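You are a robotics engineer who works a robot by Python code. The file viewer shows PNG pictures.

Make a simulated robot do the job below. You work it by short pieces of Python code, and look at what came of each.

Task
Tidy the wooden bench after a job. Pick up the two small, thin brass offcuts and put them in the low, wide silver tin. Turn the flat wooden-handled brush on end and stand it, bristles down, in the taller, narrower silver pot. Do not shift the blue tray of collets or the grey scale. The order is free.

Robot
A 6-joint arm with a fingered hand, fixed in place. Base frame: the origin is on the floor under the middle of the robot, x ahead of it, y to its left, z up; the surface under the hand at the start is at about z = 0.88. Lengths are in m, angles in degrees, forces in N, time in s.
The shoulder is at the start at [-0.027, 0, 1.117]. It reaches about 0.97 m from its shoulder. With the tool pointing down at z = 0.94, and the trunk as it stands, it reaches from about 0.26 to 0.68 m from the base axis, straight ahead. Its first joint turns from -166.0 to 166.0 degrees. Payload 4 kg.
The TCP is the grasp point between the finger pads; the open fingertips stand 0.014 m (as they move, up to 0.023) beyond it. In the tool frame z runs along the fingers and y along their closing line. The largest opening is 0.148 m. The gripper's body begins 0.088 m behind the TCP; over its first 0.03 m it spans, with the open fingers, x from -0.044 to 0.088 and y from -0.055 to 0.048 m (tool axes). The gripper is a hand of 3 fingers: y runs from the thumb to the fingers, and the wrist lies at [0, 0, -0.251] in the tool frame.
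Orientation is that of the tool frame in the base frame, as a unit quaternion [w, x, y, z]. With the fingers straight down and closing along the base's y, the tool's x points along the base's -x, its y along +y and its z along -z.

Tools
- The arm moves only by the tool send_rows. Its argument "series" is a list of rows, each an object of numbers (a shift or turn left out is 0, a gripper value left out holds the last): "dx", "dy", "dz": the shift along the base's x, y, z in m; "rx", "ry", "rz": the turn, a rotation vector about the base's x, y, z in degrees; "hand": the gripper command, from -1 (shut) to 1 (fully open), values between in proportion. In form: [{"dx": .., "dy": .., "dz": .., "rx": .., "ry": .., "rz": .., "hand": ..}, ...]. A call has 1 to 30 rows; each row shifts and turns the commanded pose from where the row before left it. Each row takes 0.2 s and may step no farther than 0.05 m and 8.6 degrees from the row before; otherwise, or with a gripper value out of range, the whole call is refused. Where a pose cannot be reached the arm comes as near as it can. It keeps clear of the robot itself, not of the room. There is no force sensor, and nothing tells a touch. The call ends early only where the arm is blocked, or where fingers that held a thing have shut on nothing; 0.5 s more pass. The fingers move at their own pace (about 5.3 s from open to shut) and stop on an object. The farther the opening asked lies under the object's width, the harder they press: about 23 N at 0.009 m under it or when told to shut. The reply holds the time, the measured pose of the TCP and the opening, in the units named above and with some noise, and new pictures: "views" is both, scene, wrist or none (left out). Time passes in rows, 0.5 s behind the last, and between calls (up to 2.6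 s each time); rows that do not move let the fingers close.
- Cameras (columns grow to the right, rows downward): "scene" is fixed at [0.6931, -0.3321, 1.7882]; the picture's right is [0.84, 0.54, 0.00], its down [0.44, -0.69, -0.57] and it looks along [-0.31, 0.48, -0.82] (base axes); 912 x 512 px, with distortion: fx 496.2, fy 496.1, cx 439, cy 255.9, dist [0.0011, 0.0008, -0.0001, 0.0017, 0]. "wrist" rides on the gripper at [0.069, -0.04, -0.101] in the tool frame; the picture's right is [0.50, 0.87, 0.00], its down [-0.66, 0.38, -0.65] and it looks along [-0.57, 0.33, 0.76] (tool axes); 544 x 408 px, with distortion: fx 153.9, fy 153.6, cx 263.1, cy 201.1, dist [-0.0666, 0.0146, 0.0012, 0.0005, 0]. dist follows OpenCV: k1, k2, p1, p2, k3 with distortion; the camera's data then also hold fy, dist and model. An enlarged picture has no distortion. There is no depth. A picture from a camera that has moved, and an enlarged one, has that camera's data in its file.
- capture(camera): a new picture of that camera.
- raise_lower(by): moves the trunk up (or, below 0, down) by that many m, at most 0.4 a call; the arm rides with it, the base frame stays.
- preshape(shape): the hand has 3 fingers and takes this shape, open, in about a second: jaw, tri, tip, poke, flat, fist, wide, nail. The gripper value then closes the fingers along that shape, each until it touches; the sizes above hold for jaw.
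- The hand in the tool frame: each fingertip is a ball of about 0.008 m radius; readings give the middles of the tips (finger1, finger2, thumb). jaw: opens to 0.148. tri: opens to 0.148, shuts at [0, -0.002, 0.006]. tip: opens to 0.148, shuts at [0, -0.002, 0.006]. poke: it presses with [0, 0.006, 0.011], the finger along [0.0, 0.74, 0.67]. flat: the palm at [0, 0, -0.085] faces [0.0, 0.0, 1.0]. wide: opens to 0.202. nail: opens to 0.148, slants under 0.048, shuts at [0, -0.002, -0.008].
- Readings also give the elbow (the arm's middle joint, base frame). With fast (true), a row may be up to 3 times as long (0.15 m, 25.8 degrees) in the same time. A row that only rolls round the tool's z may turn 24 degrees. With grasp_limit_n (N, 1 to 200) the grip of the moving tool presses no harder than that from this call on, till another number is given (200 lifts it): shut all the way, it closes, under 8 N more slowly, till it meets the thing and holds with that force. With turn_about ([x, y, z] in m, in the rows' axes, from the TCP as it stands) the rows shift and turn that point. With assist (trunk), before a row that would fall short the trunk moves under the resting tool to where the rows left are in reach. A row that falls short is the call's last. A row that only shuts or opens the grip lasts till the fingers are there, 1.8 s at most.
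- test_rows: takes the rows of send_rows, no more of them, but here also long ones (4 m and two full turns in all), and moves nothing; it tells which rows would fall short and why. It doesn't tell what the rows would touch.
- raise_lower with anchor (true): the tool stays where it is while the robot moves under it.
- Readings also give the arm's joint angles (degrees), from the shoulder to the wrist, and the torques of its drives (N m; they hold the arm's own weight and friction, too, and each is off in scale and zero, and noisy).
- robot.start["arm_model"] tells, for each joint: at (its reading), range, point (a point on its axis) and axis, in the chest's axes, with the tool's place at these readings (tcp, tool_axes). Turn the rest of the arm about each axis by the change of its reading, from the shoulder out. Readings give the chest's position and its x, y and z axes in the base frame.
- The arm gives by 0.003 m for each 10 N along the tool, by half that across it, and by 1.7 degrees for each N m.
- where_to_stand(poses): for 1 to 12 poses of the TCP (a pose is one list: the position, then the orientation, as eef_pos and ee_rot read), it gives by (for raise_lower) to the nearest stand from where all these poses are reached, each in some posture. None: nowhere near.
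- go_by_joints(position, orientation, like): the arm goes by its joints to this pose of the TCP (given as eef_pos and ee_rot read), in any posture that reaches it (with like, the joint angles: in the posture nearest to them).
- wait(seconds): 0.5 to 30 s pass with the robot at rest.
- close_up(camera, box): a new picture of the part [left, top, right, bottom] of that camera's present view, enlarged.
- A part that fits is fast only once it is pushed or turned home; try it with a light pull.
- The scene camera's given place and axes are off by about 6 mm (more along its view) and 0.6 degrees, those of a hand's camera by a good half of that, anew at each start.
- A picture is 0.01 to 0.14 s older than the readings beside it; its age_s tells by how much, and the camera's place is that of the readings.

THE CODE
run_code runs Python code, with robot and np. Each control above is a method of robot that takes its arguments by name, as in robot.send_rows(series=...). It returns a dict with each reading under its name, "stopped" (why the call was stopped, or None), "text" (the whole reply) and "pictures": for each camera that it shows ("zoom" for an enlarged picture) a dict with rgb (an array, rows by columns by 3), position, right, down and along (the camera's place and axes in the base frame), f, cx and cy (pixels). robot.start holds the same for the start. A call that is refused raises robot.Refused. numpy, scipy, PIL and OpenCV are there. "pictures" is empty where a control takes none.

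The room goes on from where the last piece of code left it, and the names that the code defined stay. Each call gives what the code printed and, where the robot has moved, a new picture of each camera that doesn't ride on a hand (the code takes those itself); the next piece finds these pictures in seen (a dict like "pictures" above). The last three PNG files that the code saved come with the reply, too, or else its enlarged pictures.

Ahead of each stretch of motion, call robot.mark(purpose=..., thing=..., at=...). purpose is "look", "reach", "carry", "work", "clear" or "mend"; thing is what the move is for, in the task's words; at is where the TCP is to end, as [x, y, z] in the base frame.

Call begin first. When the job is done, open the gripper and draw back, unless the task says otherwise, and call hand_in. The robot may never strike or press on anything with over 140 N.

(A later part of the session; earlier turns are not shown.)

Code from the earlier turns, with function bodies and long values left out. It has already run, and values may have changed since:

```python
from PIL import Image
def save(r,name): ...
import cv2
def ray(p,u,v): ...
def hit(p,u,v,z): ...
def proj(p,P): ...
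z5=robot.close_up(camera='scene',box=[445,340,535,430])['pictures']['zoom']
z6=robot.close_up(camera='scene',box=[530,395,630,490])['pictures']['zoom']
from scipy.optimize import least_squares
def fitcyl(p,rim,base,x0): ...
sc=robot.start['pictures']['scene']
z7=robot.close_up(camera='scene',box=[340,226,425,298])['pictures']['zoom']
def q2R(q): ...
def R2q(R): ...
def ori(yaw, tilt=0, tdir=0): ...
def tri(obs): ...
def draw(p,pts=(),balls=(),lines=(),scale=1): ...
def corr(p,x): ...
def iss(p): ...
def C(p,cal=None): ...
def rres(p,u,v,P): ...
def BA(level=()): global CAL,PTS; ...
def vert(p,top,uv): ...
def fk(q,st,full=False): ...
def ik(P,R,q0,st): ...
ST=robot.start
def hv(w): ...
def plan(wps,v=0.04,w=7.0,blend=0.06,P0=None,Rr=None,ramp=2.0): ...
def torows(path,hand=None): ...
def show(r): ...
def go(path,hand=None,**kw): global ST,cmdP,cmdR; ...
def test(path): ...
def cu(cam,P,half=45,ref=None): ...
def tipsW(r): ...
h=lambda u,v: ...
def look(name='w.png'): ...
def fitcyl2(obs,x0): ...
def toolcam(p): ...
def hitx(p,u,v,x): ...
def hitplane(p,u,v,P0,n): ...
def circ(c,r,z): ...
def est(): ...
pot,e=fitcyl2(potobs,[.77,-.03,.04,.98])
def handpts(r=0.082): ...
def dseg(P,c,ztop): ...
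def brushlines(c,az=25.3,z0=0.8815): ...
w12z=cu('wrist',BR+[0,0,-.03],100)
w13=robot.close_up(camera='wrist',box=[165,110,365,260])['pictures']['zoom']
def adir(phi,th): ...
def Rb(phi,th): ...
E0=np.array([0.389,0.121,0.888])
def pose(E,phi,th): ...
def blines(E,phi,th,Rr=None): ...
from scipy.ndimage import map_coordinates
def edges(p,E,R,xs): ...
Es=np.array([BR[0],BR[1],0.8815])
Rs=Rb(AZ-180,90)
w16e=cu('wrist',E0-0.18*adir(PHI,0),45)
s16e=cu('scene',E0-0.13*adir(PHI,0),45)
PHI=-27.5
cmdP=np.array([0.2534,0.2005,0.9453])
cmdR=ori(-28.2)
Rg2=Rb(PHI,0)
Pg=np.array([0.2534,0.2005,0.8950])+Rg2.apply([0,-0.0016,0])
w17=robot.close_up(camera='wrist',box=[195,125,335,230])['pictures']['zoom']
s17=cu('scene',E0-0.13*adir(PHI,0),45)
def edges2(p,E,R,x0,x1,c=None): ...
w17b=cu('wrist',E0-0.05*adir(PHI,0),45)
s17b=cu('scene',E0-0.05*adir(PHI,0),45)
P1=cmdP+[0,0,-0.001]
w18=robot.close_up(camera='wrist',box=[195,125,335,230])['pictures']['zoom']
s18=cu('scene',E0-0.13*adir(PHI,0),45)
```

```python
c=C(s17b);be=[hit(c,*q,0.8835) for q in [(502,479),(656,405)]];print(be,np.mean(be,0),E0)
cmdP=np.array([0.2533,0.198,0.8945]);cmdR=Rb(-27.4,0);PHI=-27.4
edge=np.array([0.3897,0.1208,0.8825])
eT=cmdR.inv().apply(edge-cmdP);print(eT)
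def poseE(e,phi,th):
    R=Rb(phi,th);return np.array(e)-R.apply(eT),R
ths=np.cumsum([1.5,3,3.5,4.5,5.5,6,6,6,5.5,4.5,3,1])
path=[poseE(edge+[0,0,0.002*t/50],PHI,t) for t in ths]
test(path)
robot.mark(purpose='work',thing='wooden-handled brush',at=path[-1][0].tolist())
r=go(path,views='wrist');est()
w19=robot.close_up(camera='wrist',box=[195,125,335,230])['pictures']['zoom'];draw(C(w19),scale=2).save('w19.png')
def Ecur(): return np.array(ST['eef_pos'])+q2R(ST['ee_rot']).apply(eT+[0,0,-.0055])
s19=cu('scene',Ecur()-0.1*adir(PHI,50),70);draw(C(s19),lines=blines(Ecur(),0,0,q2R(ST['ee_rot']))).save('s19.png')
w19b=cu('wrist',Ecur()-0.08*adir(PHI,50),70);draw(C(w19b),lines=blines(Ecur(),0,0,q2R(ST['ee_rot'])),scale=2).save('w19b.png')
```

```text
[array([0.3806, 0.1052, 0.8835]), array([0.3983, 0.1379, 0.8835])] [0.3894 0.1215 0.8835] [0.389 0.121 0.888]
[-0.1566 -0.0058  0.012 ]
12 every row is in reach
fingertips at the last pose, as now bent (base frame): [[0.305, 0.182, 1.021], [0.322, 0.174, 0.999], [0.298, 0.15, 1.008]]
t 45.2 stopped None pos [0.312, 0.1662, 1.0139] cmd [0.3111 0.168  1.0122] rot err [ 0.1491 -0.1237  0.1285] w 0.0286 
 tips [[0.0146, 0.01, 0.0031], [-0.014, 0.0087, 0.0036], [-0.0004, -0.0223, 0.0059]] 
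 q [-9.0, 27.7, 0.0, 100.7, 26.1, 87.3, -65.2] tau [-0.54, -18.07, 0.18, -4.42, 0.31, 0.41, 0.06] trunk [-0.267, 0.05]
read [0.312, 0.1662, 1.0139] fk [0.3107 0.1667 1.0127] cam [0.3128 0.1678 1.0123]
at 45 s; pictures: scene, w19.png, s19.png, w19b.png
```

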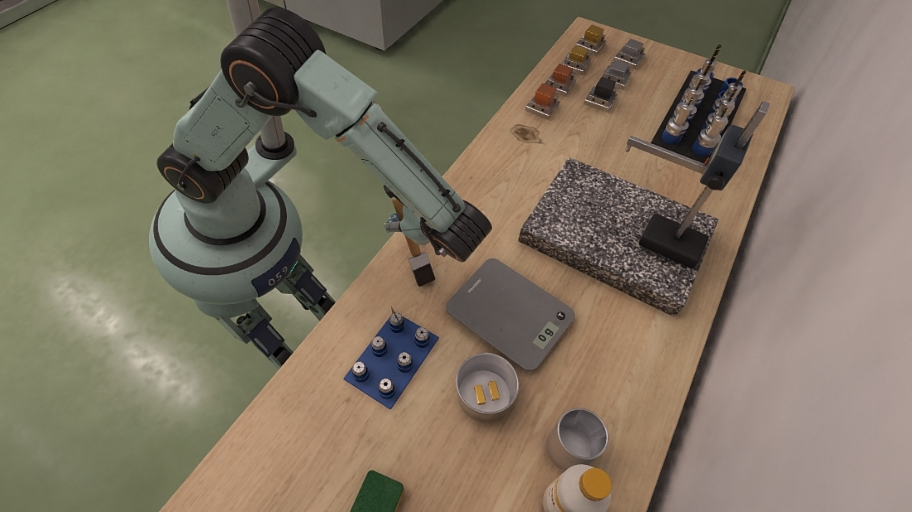

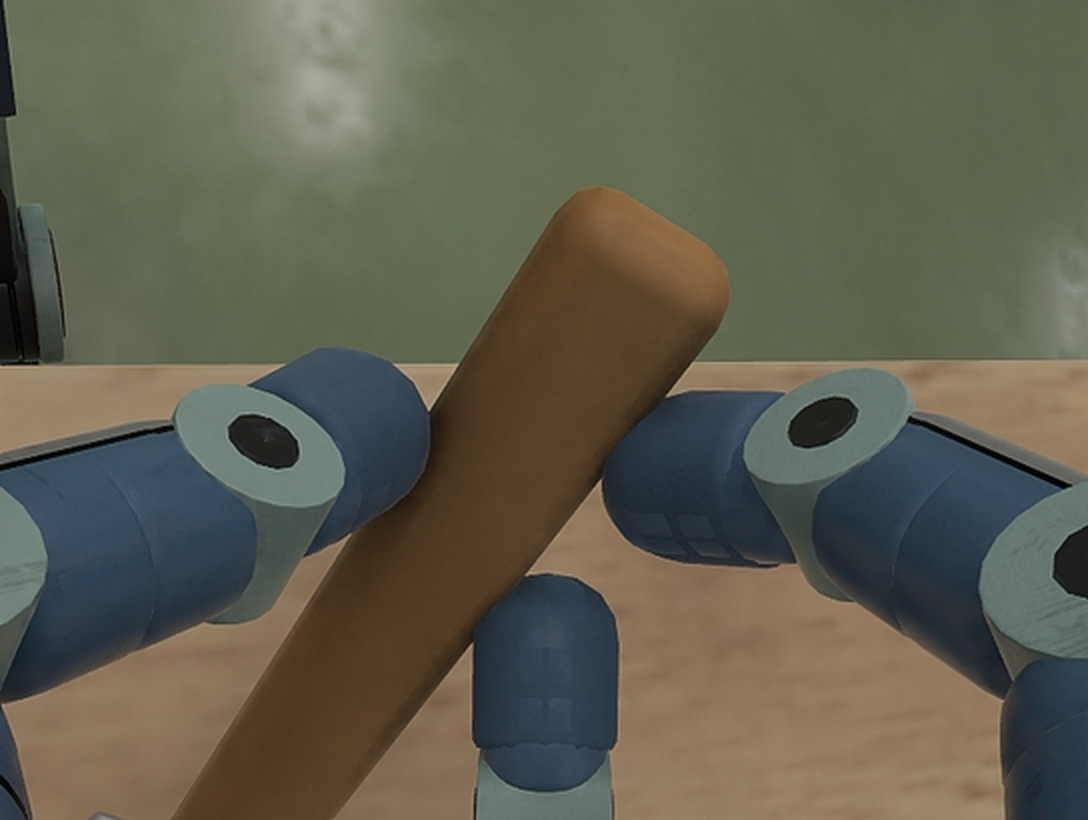

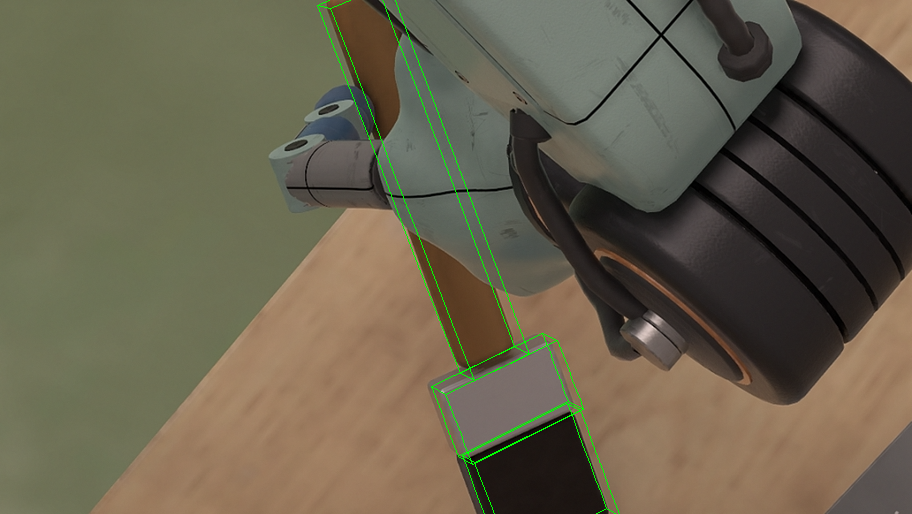

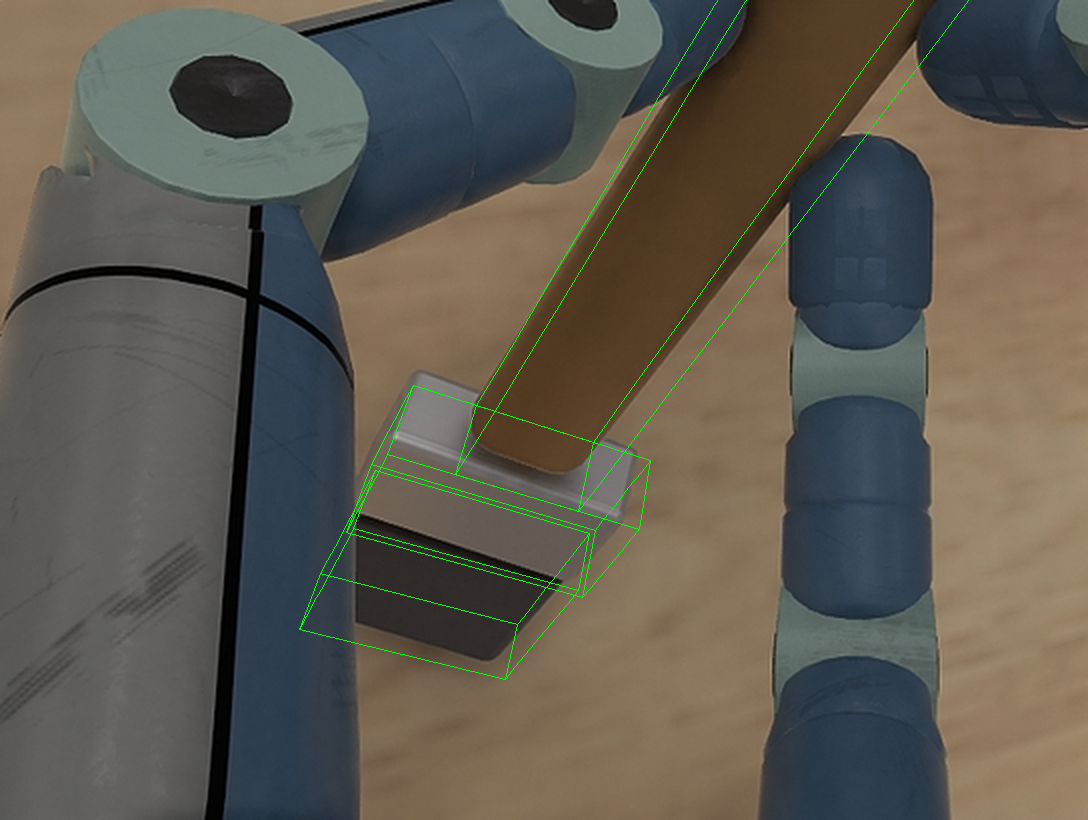

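```python
from scipy.interpolate import PchipInterpolator
POT=np.array([0.7808,-0.033]);PHF=-159
e0=cmdP+cmdR.apply(eT)
keys=np.array([[*e0,PHI,50],[e0[0],e0[1],0.893,-60,71],[0.405,0.116,0.945,-97,87],[0.50,0.08,1.008,-125,90],[0.66,0.015,1.02,-147,90],[*POT,1.008,PHF,90]])
f=PchipInterpolator(np.arange(len(keys)),keys)
us=np.linspace(0,len(keys)-1,600);dense=[poseE(k[:3],k[3],k[4]) for k in f(us)]
ds=[np.hypot(np.linalg.norm(b[0]-a[0])/0.032,np.degrees((b[1]*a[1].inv()).magnitude())/7.8) for a,b in zip(dense,dense[1:])]
s=np.concatenate([[0],np.cumsum(ds)]);n=int(np.ceil(s[-1]+3));k=np.arange(n)+.5;sp=np.minimum(1,np.minimum(k,n-k)/3);ts=np.cumsum(sp)/sp.sum()*s[-1]
kk=f(np.interp(ts,s,us));path=[poseE(k[:3],k[3],k[4]) for k in kk]
q=np.array(ST['joint angles'])
for (P,R),k in zip(path,kk):
    q,e=ik(P,R,q,ST);print(k.round(3),q.round(0),round(e,3),(P+R.apply([0,0,-.251])).round(2))
test(path)
```

```text
[  0.39    0.121   0.885 -28.306  50.697] [ -9.  28.  -0. 100.  27.  88. -65.] 0.0 [0.48 0.08 1.17]
[  0.39    0.121   0.885 -31.051  52.766] [ -8.  29.  -0.  99.  29.  89. -64.] 0.0 [0.49 0.07 1.17]
[  0.39    0.121   0.885 -35.716  56.138] [ -5.  31.   0.  98.  33.  91. -62.] 0.0 [0.5  0.05 1.16]
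[  0.39    0.121   0.886 -41.466  60.057] [ -3.  32.  -0.  97.  37.  93. -61.] 0.0 [0.51 0.03 1.15]
[  0.39    0.121   0.888 -47.391  63.829] [ -0.  33.  -0.  97.  42.  95. -60.] 0.0 [0.51 0.   1.14]
[  0.39    0.121   0.89  -53.494  67.442] [  2.  33.  -0.  98.  46.  95. -59.] 0.0 [ 0.5  -0.02  1.14]
[  0.39    0.121   0.893 -59.779  70.884] [  5.  33.  -0.  99.  51.  96. -59.] 0.0 [ 0.49 -0.05  1.13]
[  0.39    0.121   0.897 -66.069  74.199] [  8.  33.  -0. 102.  56.  96. -60.] 0.0 [ 0.48 -0.07  1.12]
[  0.392   0.12    0.904 -72.248  77.404] [ 10.  33.   0. 105.  61.  96. -60.] 0.0 [ 0.47 -0.09  1.11]
[  0.394   0.12    0.913 -78.421  80.438] [ 13.  32.   0. 108.  65.  96. -61.] 0.0 [ 0.45 -0.11  1.11]
[  0.397   0.119   0.923 -84.679  83.215] [ 15.  30.   0. 111.  70.  96. -62.] 0.0 [ 0.43 -0.12  1.11]
[  0.401   0.117   0.934 -91.113  85.57 ] [ 17.  28.   0. 115.  75.  96. -63.] 0.0 [ 0.4  -0.13  1.11]
[  0.406   0.116   0.947 -97.822  87.13 ] [ 19.  26.   0. 120.  80.  95. -64.] 0.0 [ 0.38 -0.14  1.12]
[   0.416    0.112    0.96  -104.086   88.089] [ 20.  23.   0. 123.  85.  93. -64.] 0.0 [ 0.36 -0.14  1.13]
[   0.433    0.106    0.975 -109.589   88.849] [ 21.  21.   0. 124.  90.  92. -63.] 0.0 [ 0.35 -0.14  1.14]
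[   0.452    0.099    0.988 -114.63    89.427] [ 21.  19.   0. 125.  95.  90. -61.] 0.0 [ 0.35 -0.14  1.15]
[   0.473    0.09     1.    -119.456   89.82 ] [ 21.  18.   0. 124.  99.  88. -60.] 0.0 [ 0.35 -0.14  1.16]
[   0.496    0.081    1.007 -124.269   89.997] [ 20.  18.   0. 123. 103.  85. -59.] 0.0 [ 0.35 -0.14  1.16]
[   0.521    0.072    1.011 -128.866   90.   ] [ 20.  18.   0. 122. 108.  82. -58.] 0.0 [ 0.36 -0.14  1.17]
[   0.547    0.061    1.014 -132.892   90.   ] [ 19.  18.   0. 120. 112.  79. -58.] 0.0 [ 0.37 -0.14  1.17]
[   0.573    0.05     1.016 -136.57    90.   ] [ 18.  19.   0. 117. 115.  76. -57.] 0.0 [ 0.39 -0.13  1.17]
[   0.6      0.039    1.018 -140.013   90.   ] [ 18.  21.   0. 114. 118.  73. -56.] 0.0 [ 0.4  -0.13  1.17]
[   0.628    0.028    1.019 -143.291   90.   ] [ 17.  22.   0. 111. 121.  70. -56.] 0.0 [ 0.42 -0.13  1.18]
[   0.655    0.017    1.02  -146.456   90.   ] [ 16.  24.   0. 107. 124.  66. -56.] 0.0 [ 0.44 -0.13  1.18]
[   0.683    0.006    1.02  -149.559   90.   ] [ 16.  26.   0. 103. 126.  63. -55.] 0.0 [ 0.46 -0.13  1.18]
[   0.711   -0.005    1.018 -152.575   90.   ] [ 15.  29.   0.  98. 129.  60. -55.] 0.0 [ 0.48 -0.13  1.17]
[   0.739   -0.016    1.015 -155.415   90.   ] [ 14.  32.   0.  94. 131.  56. -55.] 0.0 [ 0.5  -0.13  1.17]
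[   0.762   -0.026    1.012 -157.545   90.   ] [ 14.  34.   0.  89. 133.  53. -55.] 0.0 [ 0.52 -0.13  1.17]
[   0.776   -0.031    1.009 -158.663   90.   ] [ 14.  36.   0.  86. 134.  52. -55.] 0.0 [ 0.53 -0.13  1.17]
[   0.781   -0.033    1.008 -159.      90.   ] [ 13.  37.   0.  85. 134.  51. -55.] 0.0 [ 0.54 -0.13  1.16]
30 every row is in reach
fingertips at the last pose, as now bent (base frame): [[0.779, -0.051, 1.179], [0.779, -0.05, 1.151], [0.77, -0.02, 1.165]]
at 45 s; pictures: scene
```

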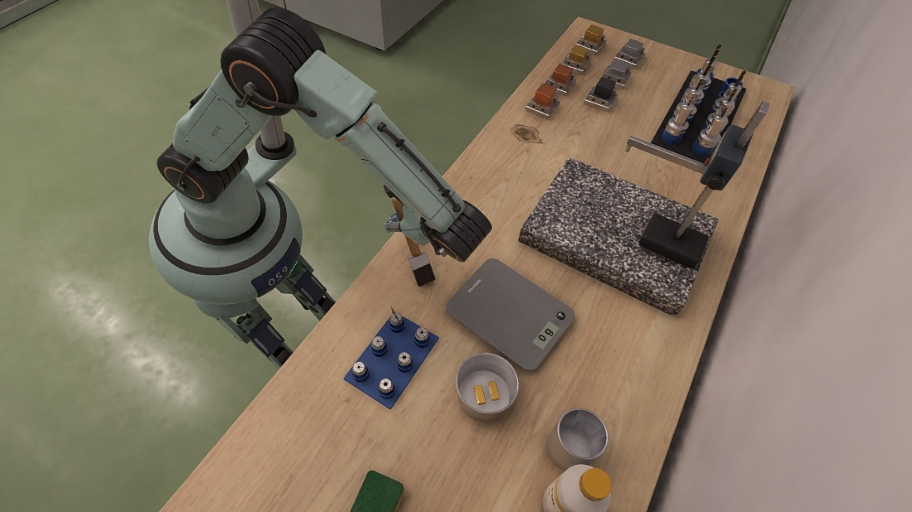

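```python
off=np.interp(np.arange(len(path)),[0,1,2,3,10,16],[.001,.003,.005,.006,.006,0])
path=[(P+[0,0,o],R) for (P,R),o in zip(path,off)]
robot.mark(purpose='carry',thing='wooden-handled brush',at=poseE([*POT,0.885],PHF,90)[0].tolist())
r=go(path,views='wrist');est()
w20=robot.close_up(camera='wrist',box=[195,125,335,230])['pictures']['zoom'];draw(C(w20),scale=2).save('w20.png')
Rn=q2R(ST['ee_rot'])
s20=cu('scene',Ecur()+[0,0,.04],110);draw(C(s20),lines=blines(Ecur(),0,0,Rn)+[circ(pot,.04,.9817)]).save('s20.png')
w20b=cu('wrist',Ecur(),60);draw(C(w20b),lines=blines(Ecur(),0,0,Rn)+[circ(pot,.04,.9817)],scale=2).save('w20b.png')
```

```text
t 51.6 stopped None pos [0.7736, -0.044, 1.1637] cmd [ 0.7717 -0.0427  1.1646] rot err [ 0.1446  0.1092 -0.1439] w 0.0286 
 tips [[0.0146, 0.01, 0.0031], [-0.0128, 0.0103, 0.0042], [0.0005, -0.0216, 0.0061]] 
 q [13.5, 37.0, 0.0, 84.7, 133.7, 51.4, -54.4] tau [0.28, -23.17, 0.23, -6.64, 0.51, 0.61, 0.08] trunk [-0.267, 0.05]
read [0.7736, -0.044, 1.1637] fk [ 0.772  -0.0432  1.1639] cam [ 0.7733 -0.043   1.1623]
at 52 s; pictures: scene, w20.png, s20.png, w20b.png
```

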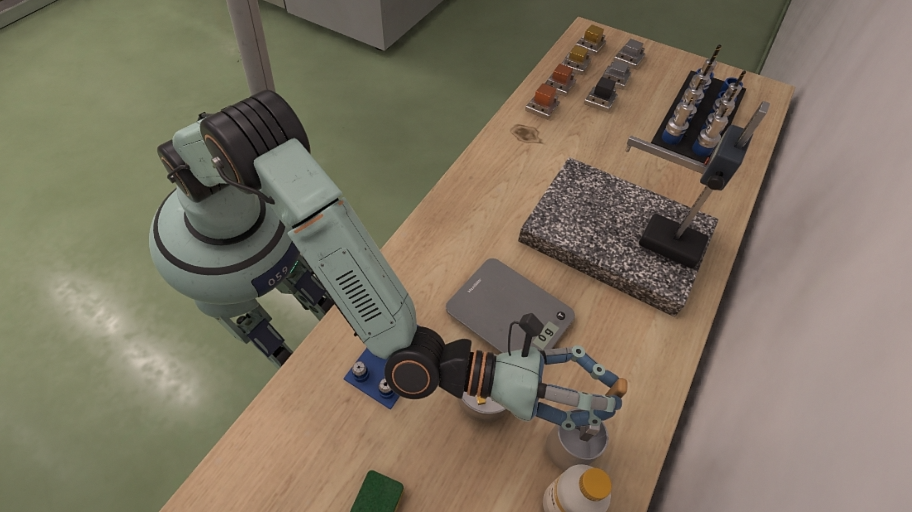

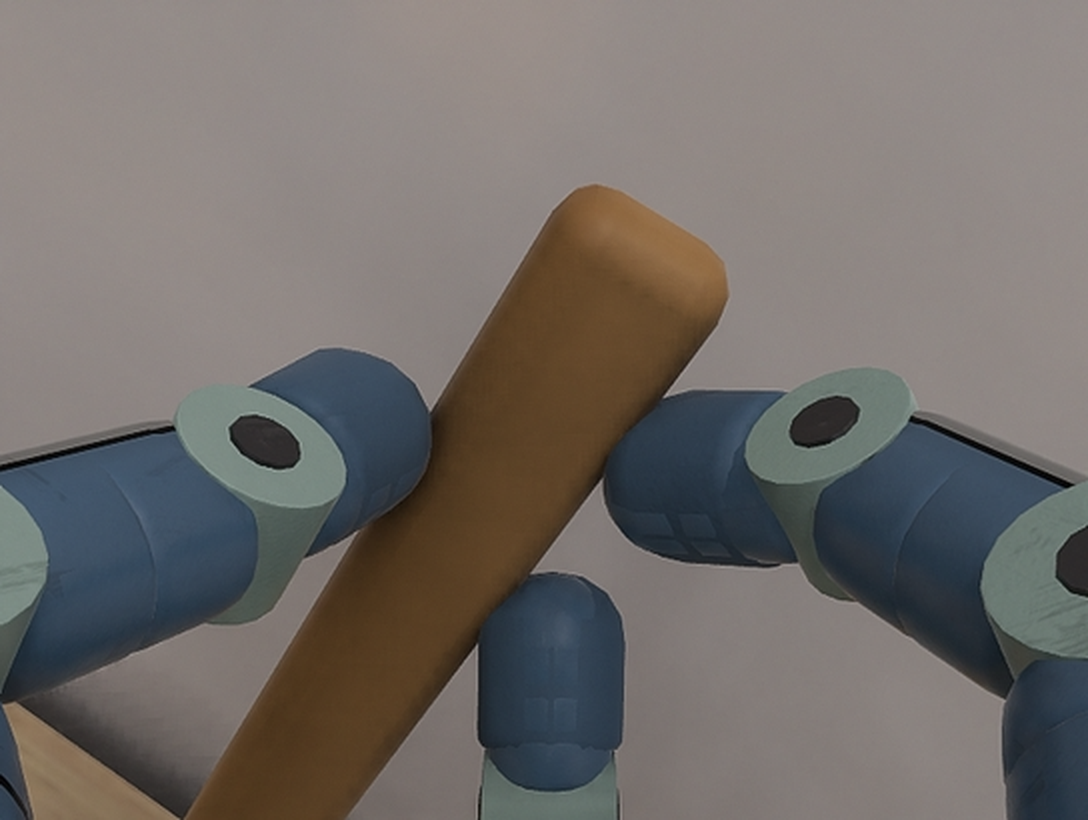

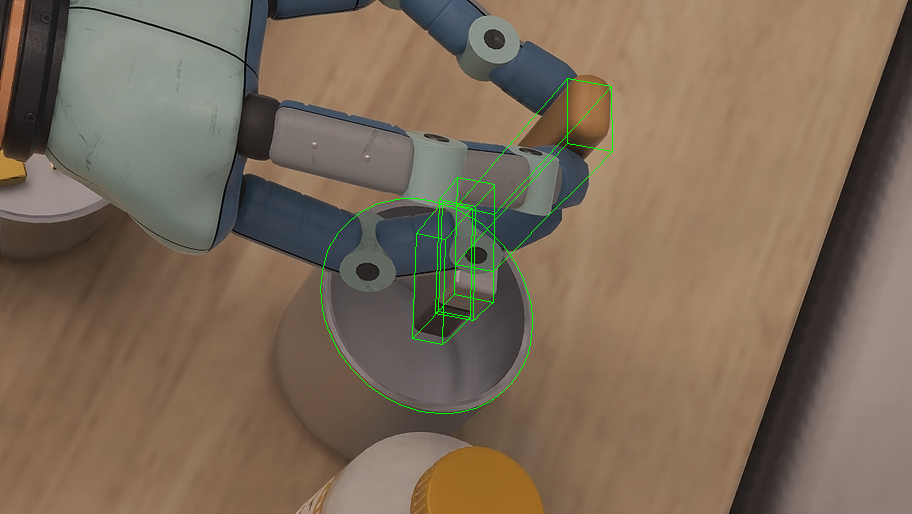

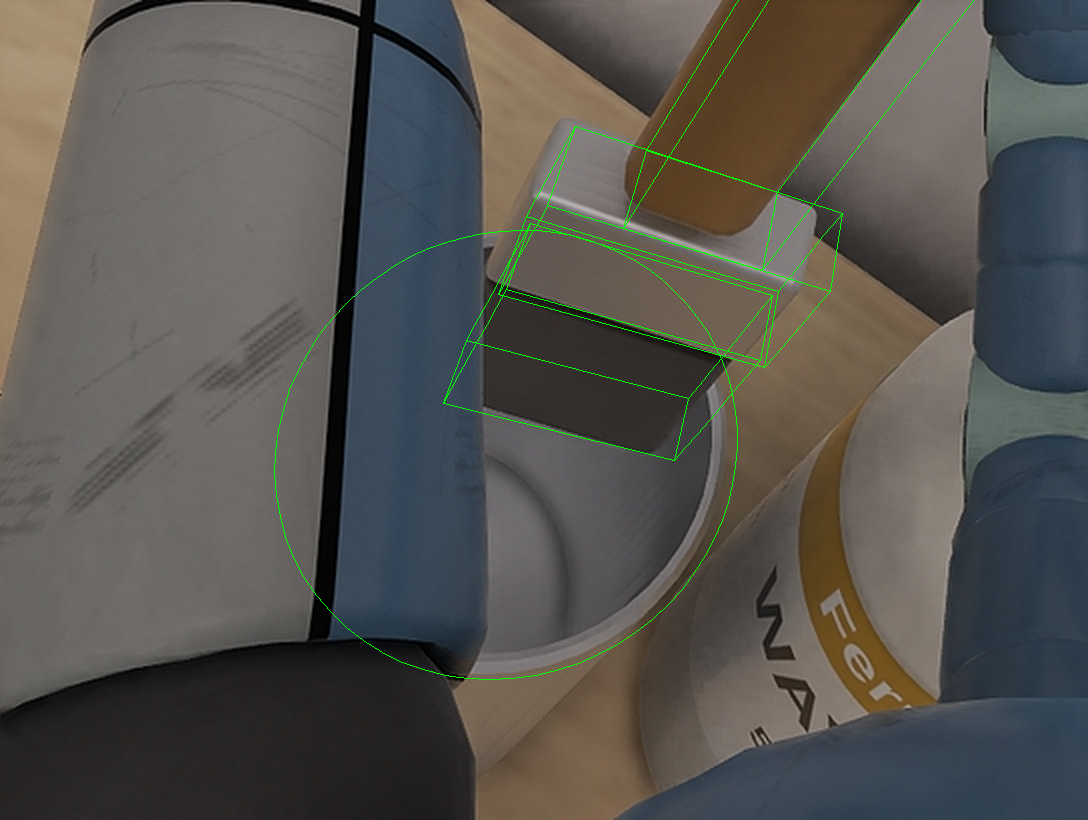

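```python
def circfit(obs,c,r):
    s=least_squares(lambda z:[np.linalg.norm(hit(C(p),*q,z[0])[:2]-c)-r for p,qs in obs for q in qs],[.885]);return s.x,np.abs(s.fun).max()
rimin=[(452,80),(346,185),(598,225),(500,337),(385,283),(555,130)]
for zr in (0.980,0.9817):
    X=np.array([hit(C(z6),*q,zr-.001)[:2] for q in rimin]);s=least_squares(lambda x:np.linalg.norm(X-x[:2],axis=1)-x[2],[.78,-.03,.04]).x;print(zr,s)
    print(circfit([(z6,[(385,169),(450,191),(497,250),(512,310)])],s[:2],s[2]),circfit([(w20b,[h(490,459),h(540,503),h(566,570),h(565,620)])],s[:2],s[2]))
# tin floor for comparison
X=np.array([hit(C(z5),*q,.951)[:2] for q in [(437,81),(279,235),(618,255),(465,410)]]);s=least_squares(lambda x:np.linalg.norm(X-x[:2],axis=1)-x[2],[.6,-.03,.05]).x
print(s,circfit([(z5,[(425,174),(330,208),(530,222),(574,315)])],s[:2],s[2]))
cmdP=np.array([0.7732,-0.0433,1.1637])
print('E now',cmdP+cmdR.apply(eT+[0,-.001,-.005]))
tg=np.array([0.7735,-0.0403,1.0495])
path=plan([(tg+[0,0,.09],None),(tg,None)],v=0.018,blend=.01);test(path)
robot.mark(purpose='carry',thing='wooden-handled brush',at=[0.7735,-0.0403,1.041])
r=go(path,views='wrist');est()
Rn=q2R(ST['ee_rot'])
s21=cu('scene',[*POT,1.0],110);draw(C(s21),lines=[circ(pot,.04,.9817)]).save('s21.png')
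w21b=cu('wrist',Ecur()+[0,0,.08],80);draw(C(w21b),lines=[circ(pot,.04,.9817)],scale=2).save('w21b.png')
w21=robot.close_up(camera='wrist',box=[195,125,335,230])['pictures']['zoom'];draw(C(w21),scale=2).save('w21.png')
```

```text
0.98 [ 0.7816 -0.0305  0.0365]
(array([0.8821]), np.float64(0.0006964977290066648)) (array([0.8808]), np.float64(0.00012548467646569111))
0.9817 [ 0.7814 -0.0311  0.0364]
(array([0.884]), np.float64(0.0006950276109895653)) (array([0.8808]), np.float64(0.0004312749062374485))
[ 0.6122 -0.0266  0.0516] (array([0.8684]), np.float64(0.0022139628899996294))
E now [ 0.7773 -0.0345  1.0071]
9 every row is in reach
fingertips at the last pose, as now bent (base frame): [[0.779, -0.048, 1.064], [0.78, -0.048, 1.037], [0.77, -0.017, 1.05]]
t 53.8 stopped None pos [0.7746, -0.0412, 1.0494] cmd [ 0.7735 -0.0403  1.0495] rot err [ 0.2242  0.1239 -0.0642] w 0.0285 
 tips [[0.0146, 0.01, 0.0031], [-0.0123, 0.0092, 0.0043], [0.0008, -0.0229, 0.0058]] 
 q [13.0, 48.4, 0.0, 84.3, 139.6, 59.1, -64.0] tau [0.42, -23.82, 0.25, -5.88, 0.33, 0.63, 0.09] trunk [-0.267, 0.05]
read [0.7746, -0.0412, 1.0494] fk [ 0.772  -0.0423  1.0498] cam [ 0.7734 -0.0418  1.049 ]
at 54 s; pictures: scene, s21.png, w21b.png, w21.png
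```

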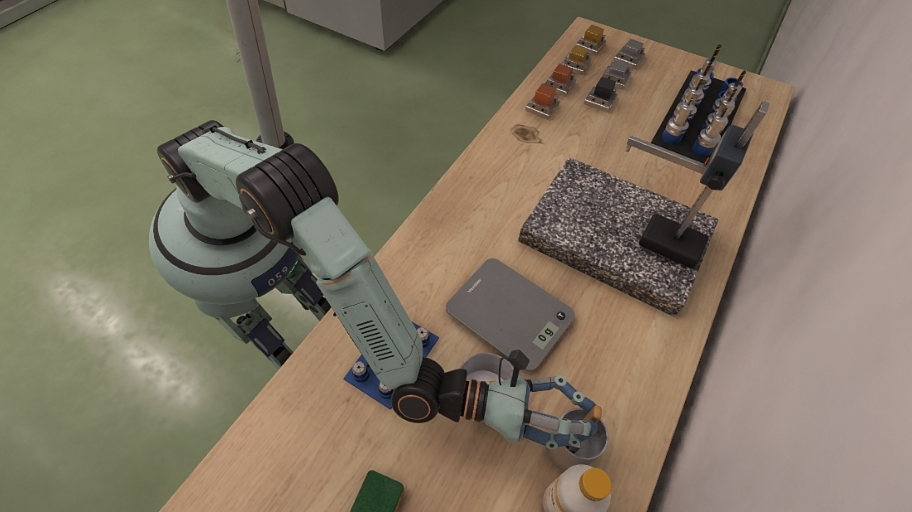

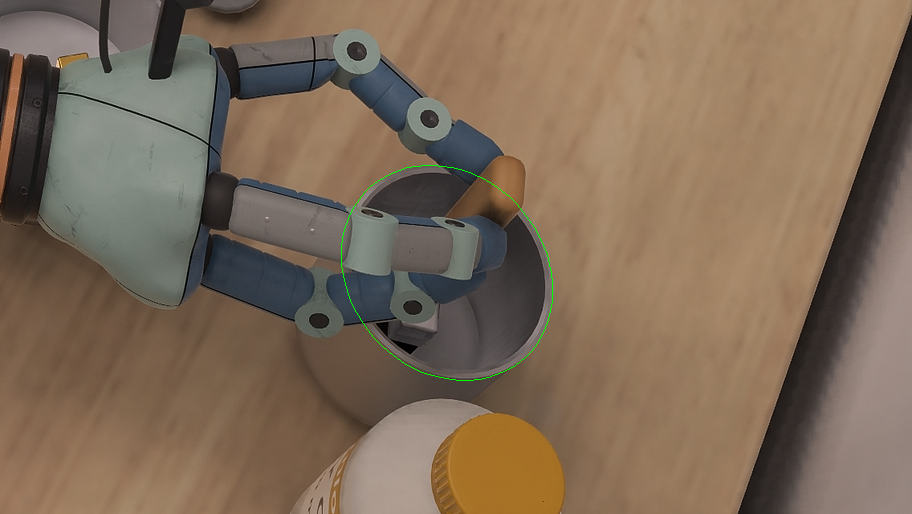

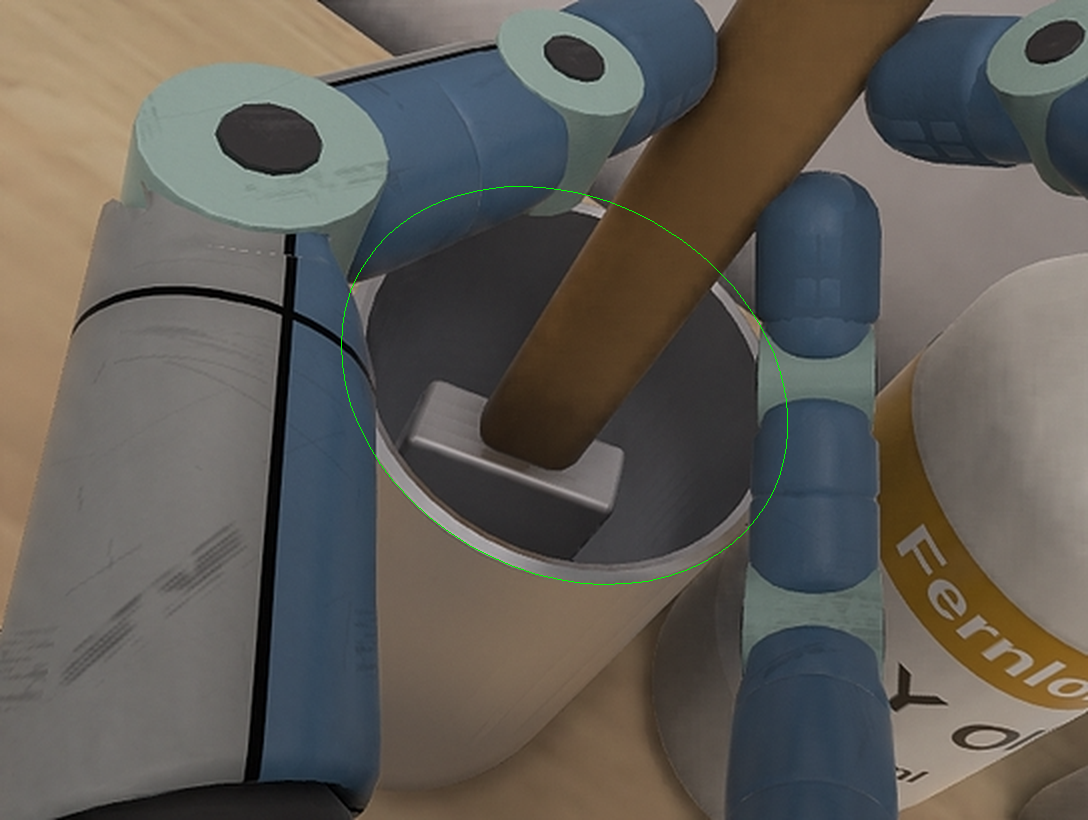

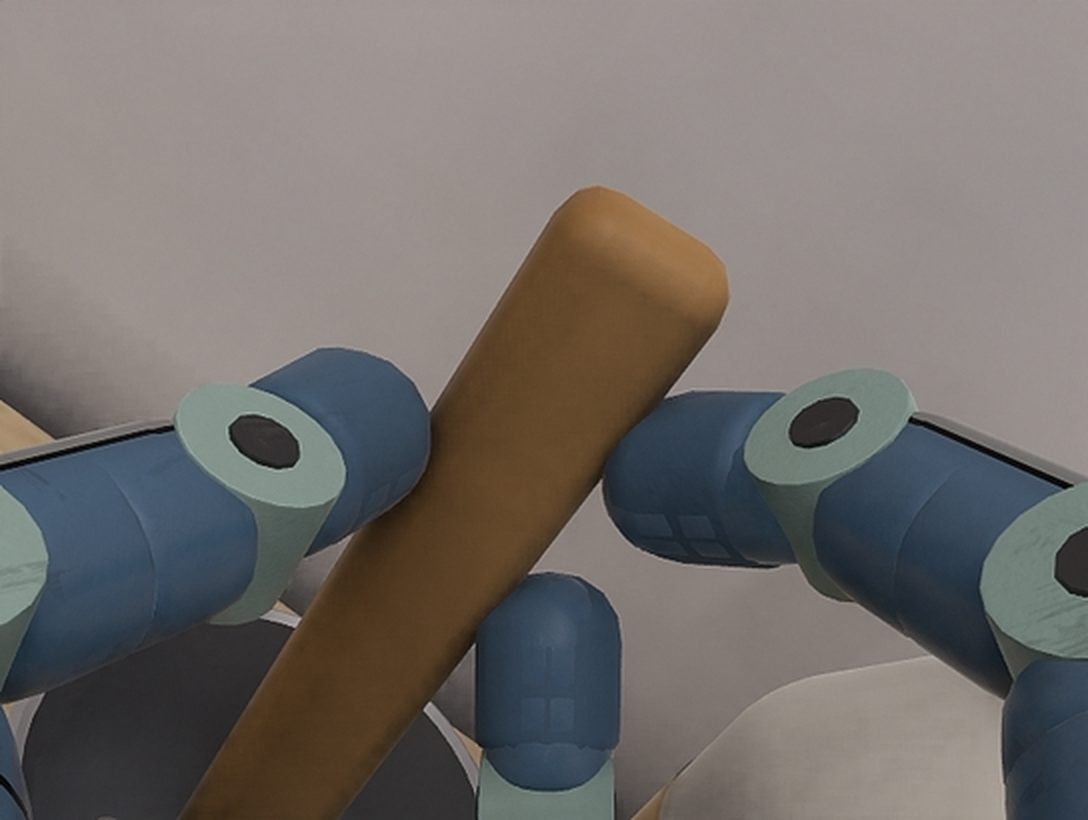

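```python
path=[(cmdP-[0,0,d],cmdR) for d in (.0025,.005,.007,.0085,.0095)]
r=go(path,views='wrist');est()
w22=robot.close_up(camera='wrist',box=[195,125,335,230])['pictures']['zoom'];draw(C(w22),scale=2).save('w22.png')
def shift(a,b,box):
    l,t,rr,bb=box;g=lambda p:cv2.cvtColor(p['rgb'],cv2.COLOR_RGB2GRAY)
    m=cv2.matchTemplate(g(b)[t-25:bb+25,l-25:rr+25],g(a)[t:bb,l:rr],cv2.TM_CCOEFF_NORMED);_,s,_,loc=cv2.minMaxLoc(m);return loc[0]-25,loc[1]-25,round(s,3)
print('handle end shift px',shift(w21,w22,(260,80,380,170)))
s22=cu('scene',[*POT,1.0],110);draw(C(s22),lines=[circ(pot,.04,.9817)]).save('s22.png')
```

```text
t 55.0 stopped None pos [0.7727, -0.0395, 1.0418] cmd [ 0.7735 -0.0403  1.04  ] rot err [ 0.2537 -0.0354 -0.0642] w 0.0282 
 tips [[0.0146, 0.01, 0.0031], [-0.0128, 0.0103, 0.0038], [0.0008, -0.0229, 0.0058]] 
 q [12.8, 49.1, 0.0, 84.4, 140.0, 59.7, -64.7] tau [0.5, -23.2, 0.14, -5.18, 0.31, 0.38, 0.07] trunk [-0.267, 0.05]
read [0.7727, -0.0395, 1.0418] fk [ 0.7708 -0.0398  1.0424] cam [ 0.7715 -0.0414  1.0424]
handle end shift px (0, -2, 0.997)
at 55 s; pictures: scene, w22.png, s22.png
```

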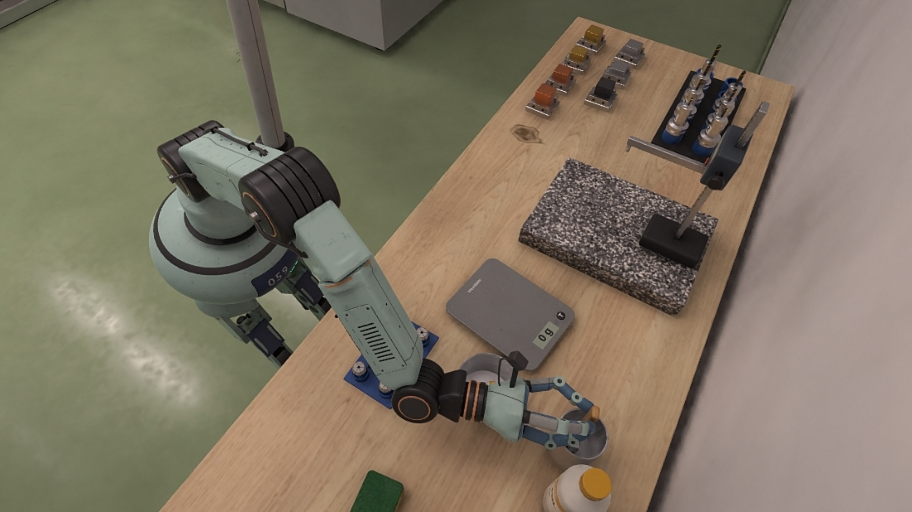

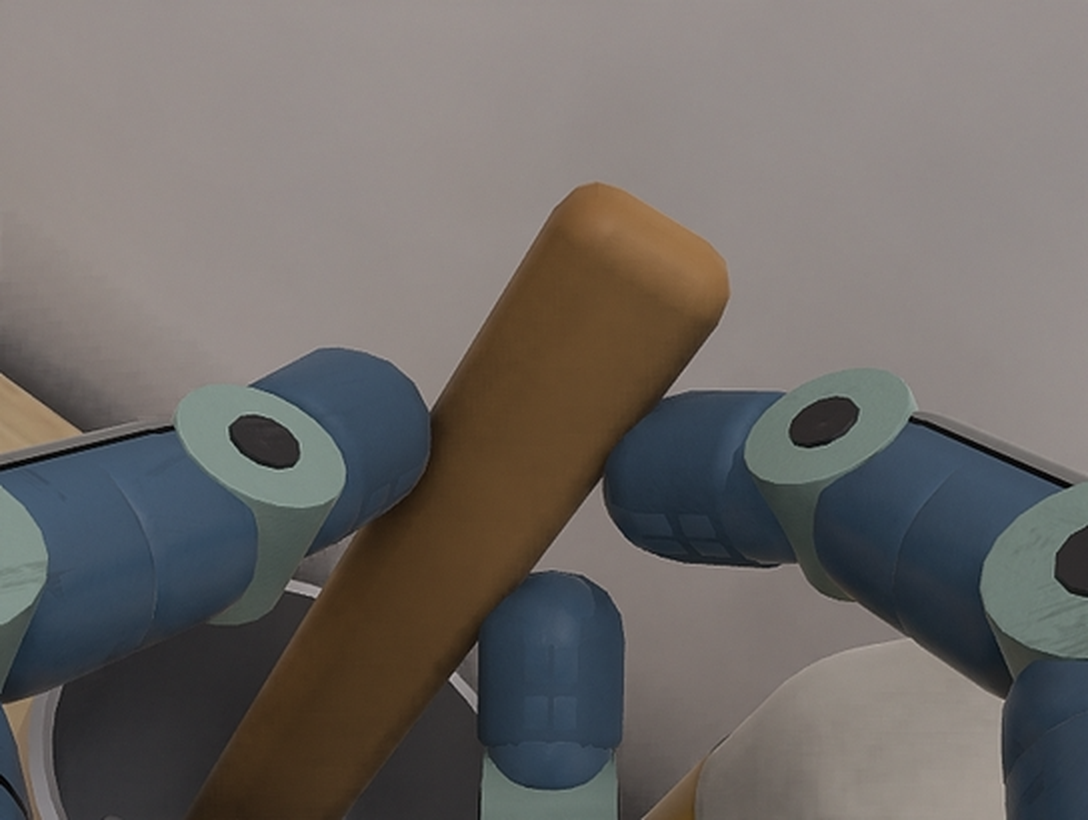

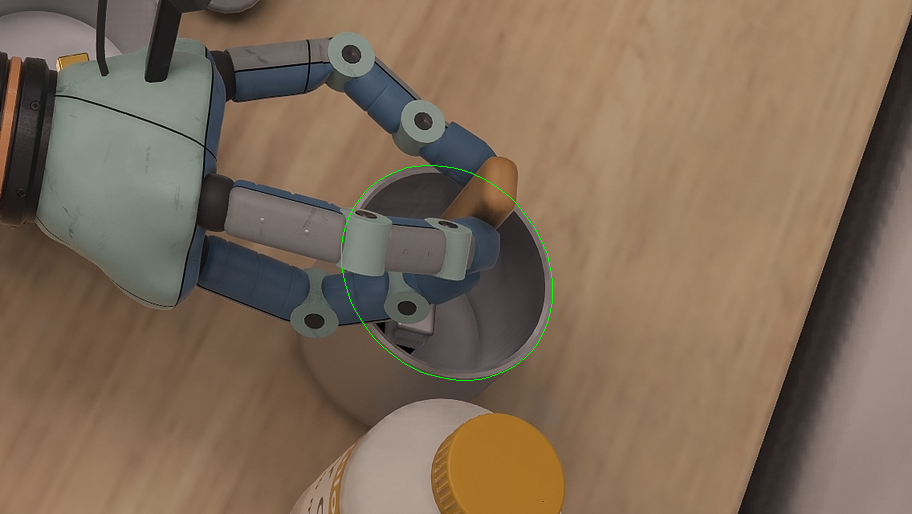

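```python
robot.mark(purpose='clear',thing='wooden-handled brush',at=cmdP.tolist())
r=go([(cmdP,cmdR)],hv(0.048),views='wrist');est()
w23=robot.close_up(camera='wrist',box=[165,110,365,260])['pictures']['zoom'];draw(C(w23),scale=2).save('w23.png')
s23=cu('scene',[*POT,1.0],110);draw(C(s23),lines=[circ(pot,.04,.9817)]).save('s23.png')
```

```text
t 56.2 stopped None pos [0.7734, -0.041, 1.0401] cmd [ 0.7735 -0.0403  1.04  ] rot err [0.2391 0.0443 0.1099] w 0.0468 
 tips [[0.0269, 0.0155, 0.0058], [-0.0259, 0.0146, 0.0068], [0.0007, -0.0325, 0.0059]] 
 q [12.8, 49.3, 0.0, 84.3, 140.1, 59.6, -64.7] tau [0.68, -23.84, 0.39, -5.69, 0.29, 0.57, 0.11] trunk [-0.267, 0.05]
read [0.7734, -0.041, 1.0401] fk [ 0.7713 -0.0404  1.0401] cam [ 0.7741 -0.0392  1.04  ]
at 56 s; pictures: scene, w23.png, s23.png
```

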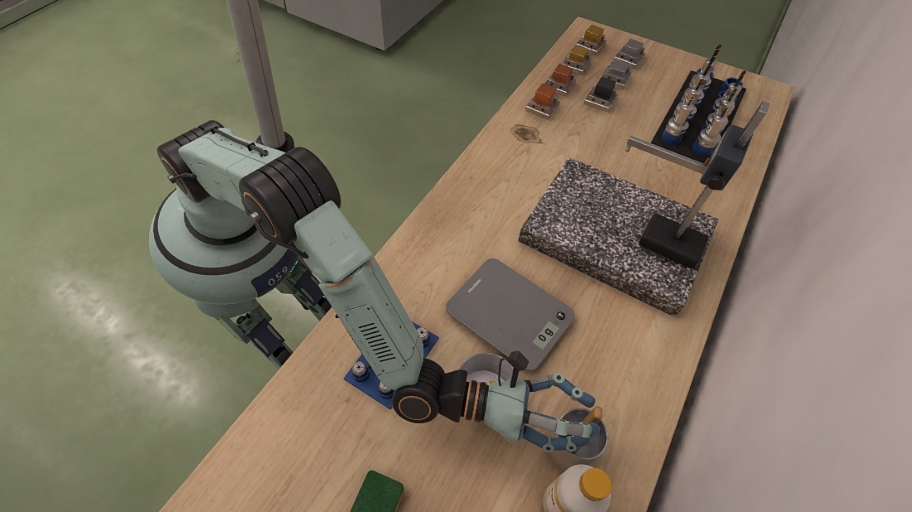

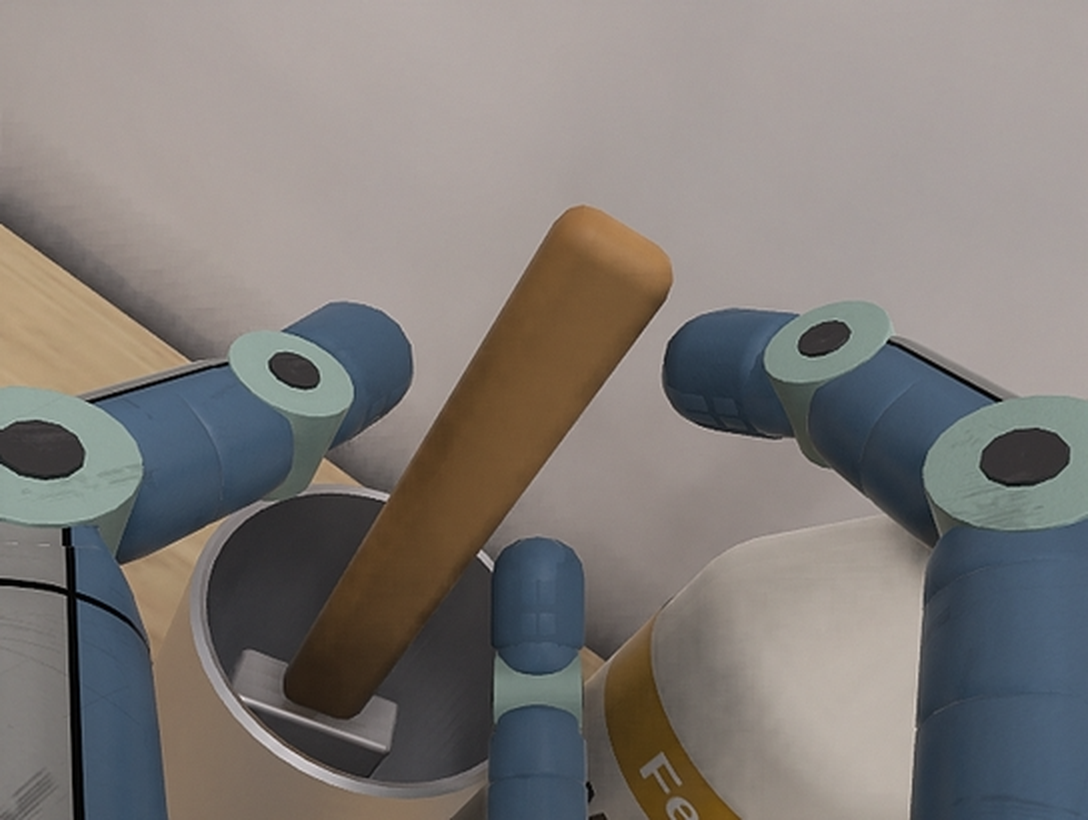

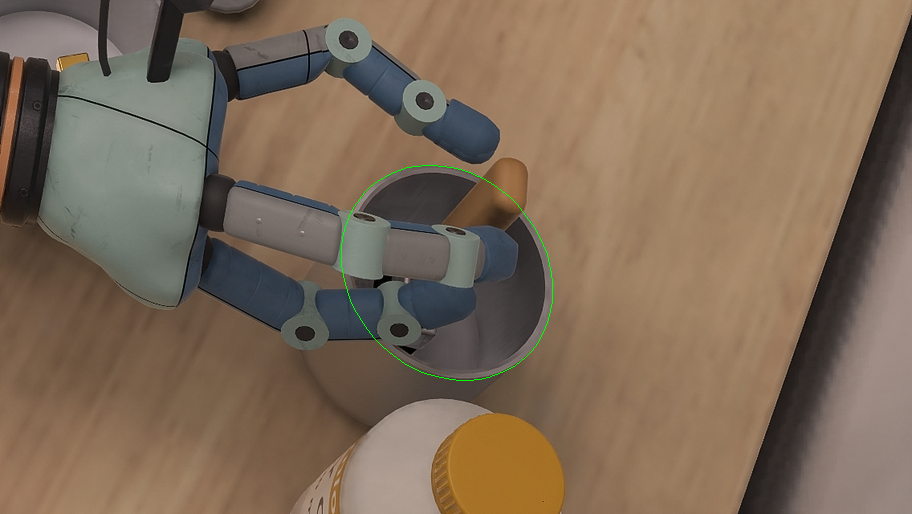

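```python
back=-cmdR.apply([0,0,1])
path=plan([(cmdP+0.05*back+[0,0,.018],None),(cmdP+0.14*back+[0,0,.12],None)],v=0.028,blend=.03);test(path)
robot.mark(purpose='clear',thing='wooden-handled brush',at=path[-1][0].tolist())
r=go(path,lambda i,n:1.0 if i>=3 else None,views='both');est()
f1=robot.close_up(camera='scene',box=[430,330,670,512])['pictures']['zoom'];save(f1,'f1.png')
now=r['pictures']['scene']
Image.fromarray(sc['rgb']//2+now['rgb']//2).resize((1368,768),Image.LANCZOS).save('f2.png')
draw(r['pictures']['wrist'],scale=2).save('f3.png')
```

```text
9 every row is in reach
fingertips at the last pose, as now bent (base frame): [[0.653, -0.103, 1.188], [0.653, -0.103, 1.134], [0.636, -0.058, 1.161]]
t 58.6 stopped None pos [0.6394, -0.0894, 1.1592] cmd [ 0.6428 -0.0905  1.16  ] rot err [ 0.3039  0.1387 -0.1439] w 0.1468 
 tips [[0.0713, 0.041, 0.0059], [-0.0709, 0.0416, 0.0059], [0.0004, -0.0825, 0.0056]] 
 q [22.9, 24.6, 0.0, 111.1, 131.0, 66.2, -60.6] tau [0.75, -17.4, 0.12, -5.57, 0.41, 0.6, 0.07] trunk [-0.267, 0.05]
read [0.6394, -0.0894, 1.1592] fk [ 0.6387 -0.0887  1.1593] cam [ 0.6405 -0.0896  1.1585]
at 59 s; pictures: scene, f1.png, f2.png, f3.png
```

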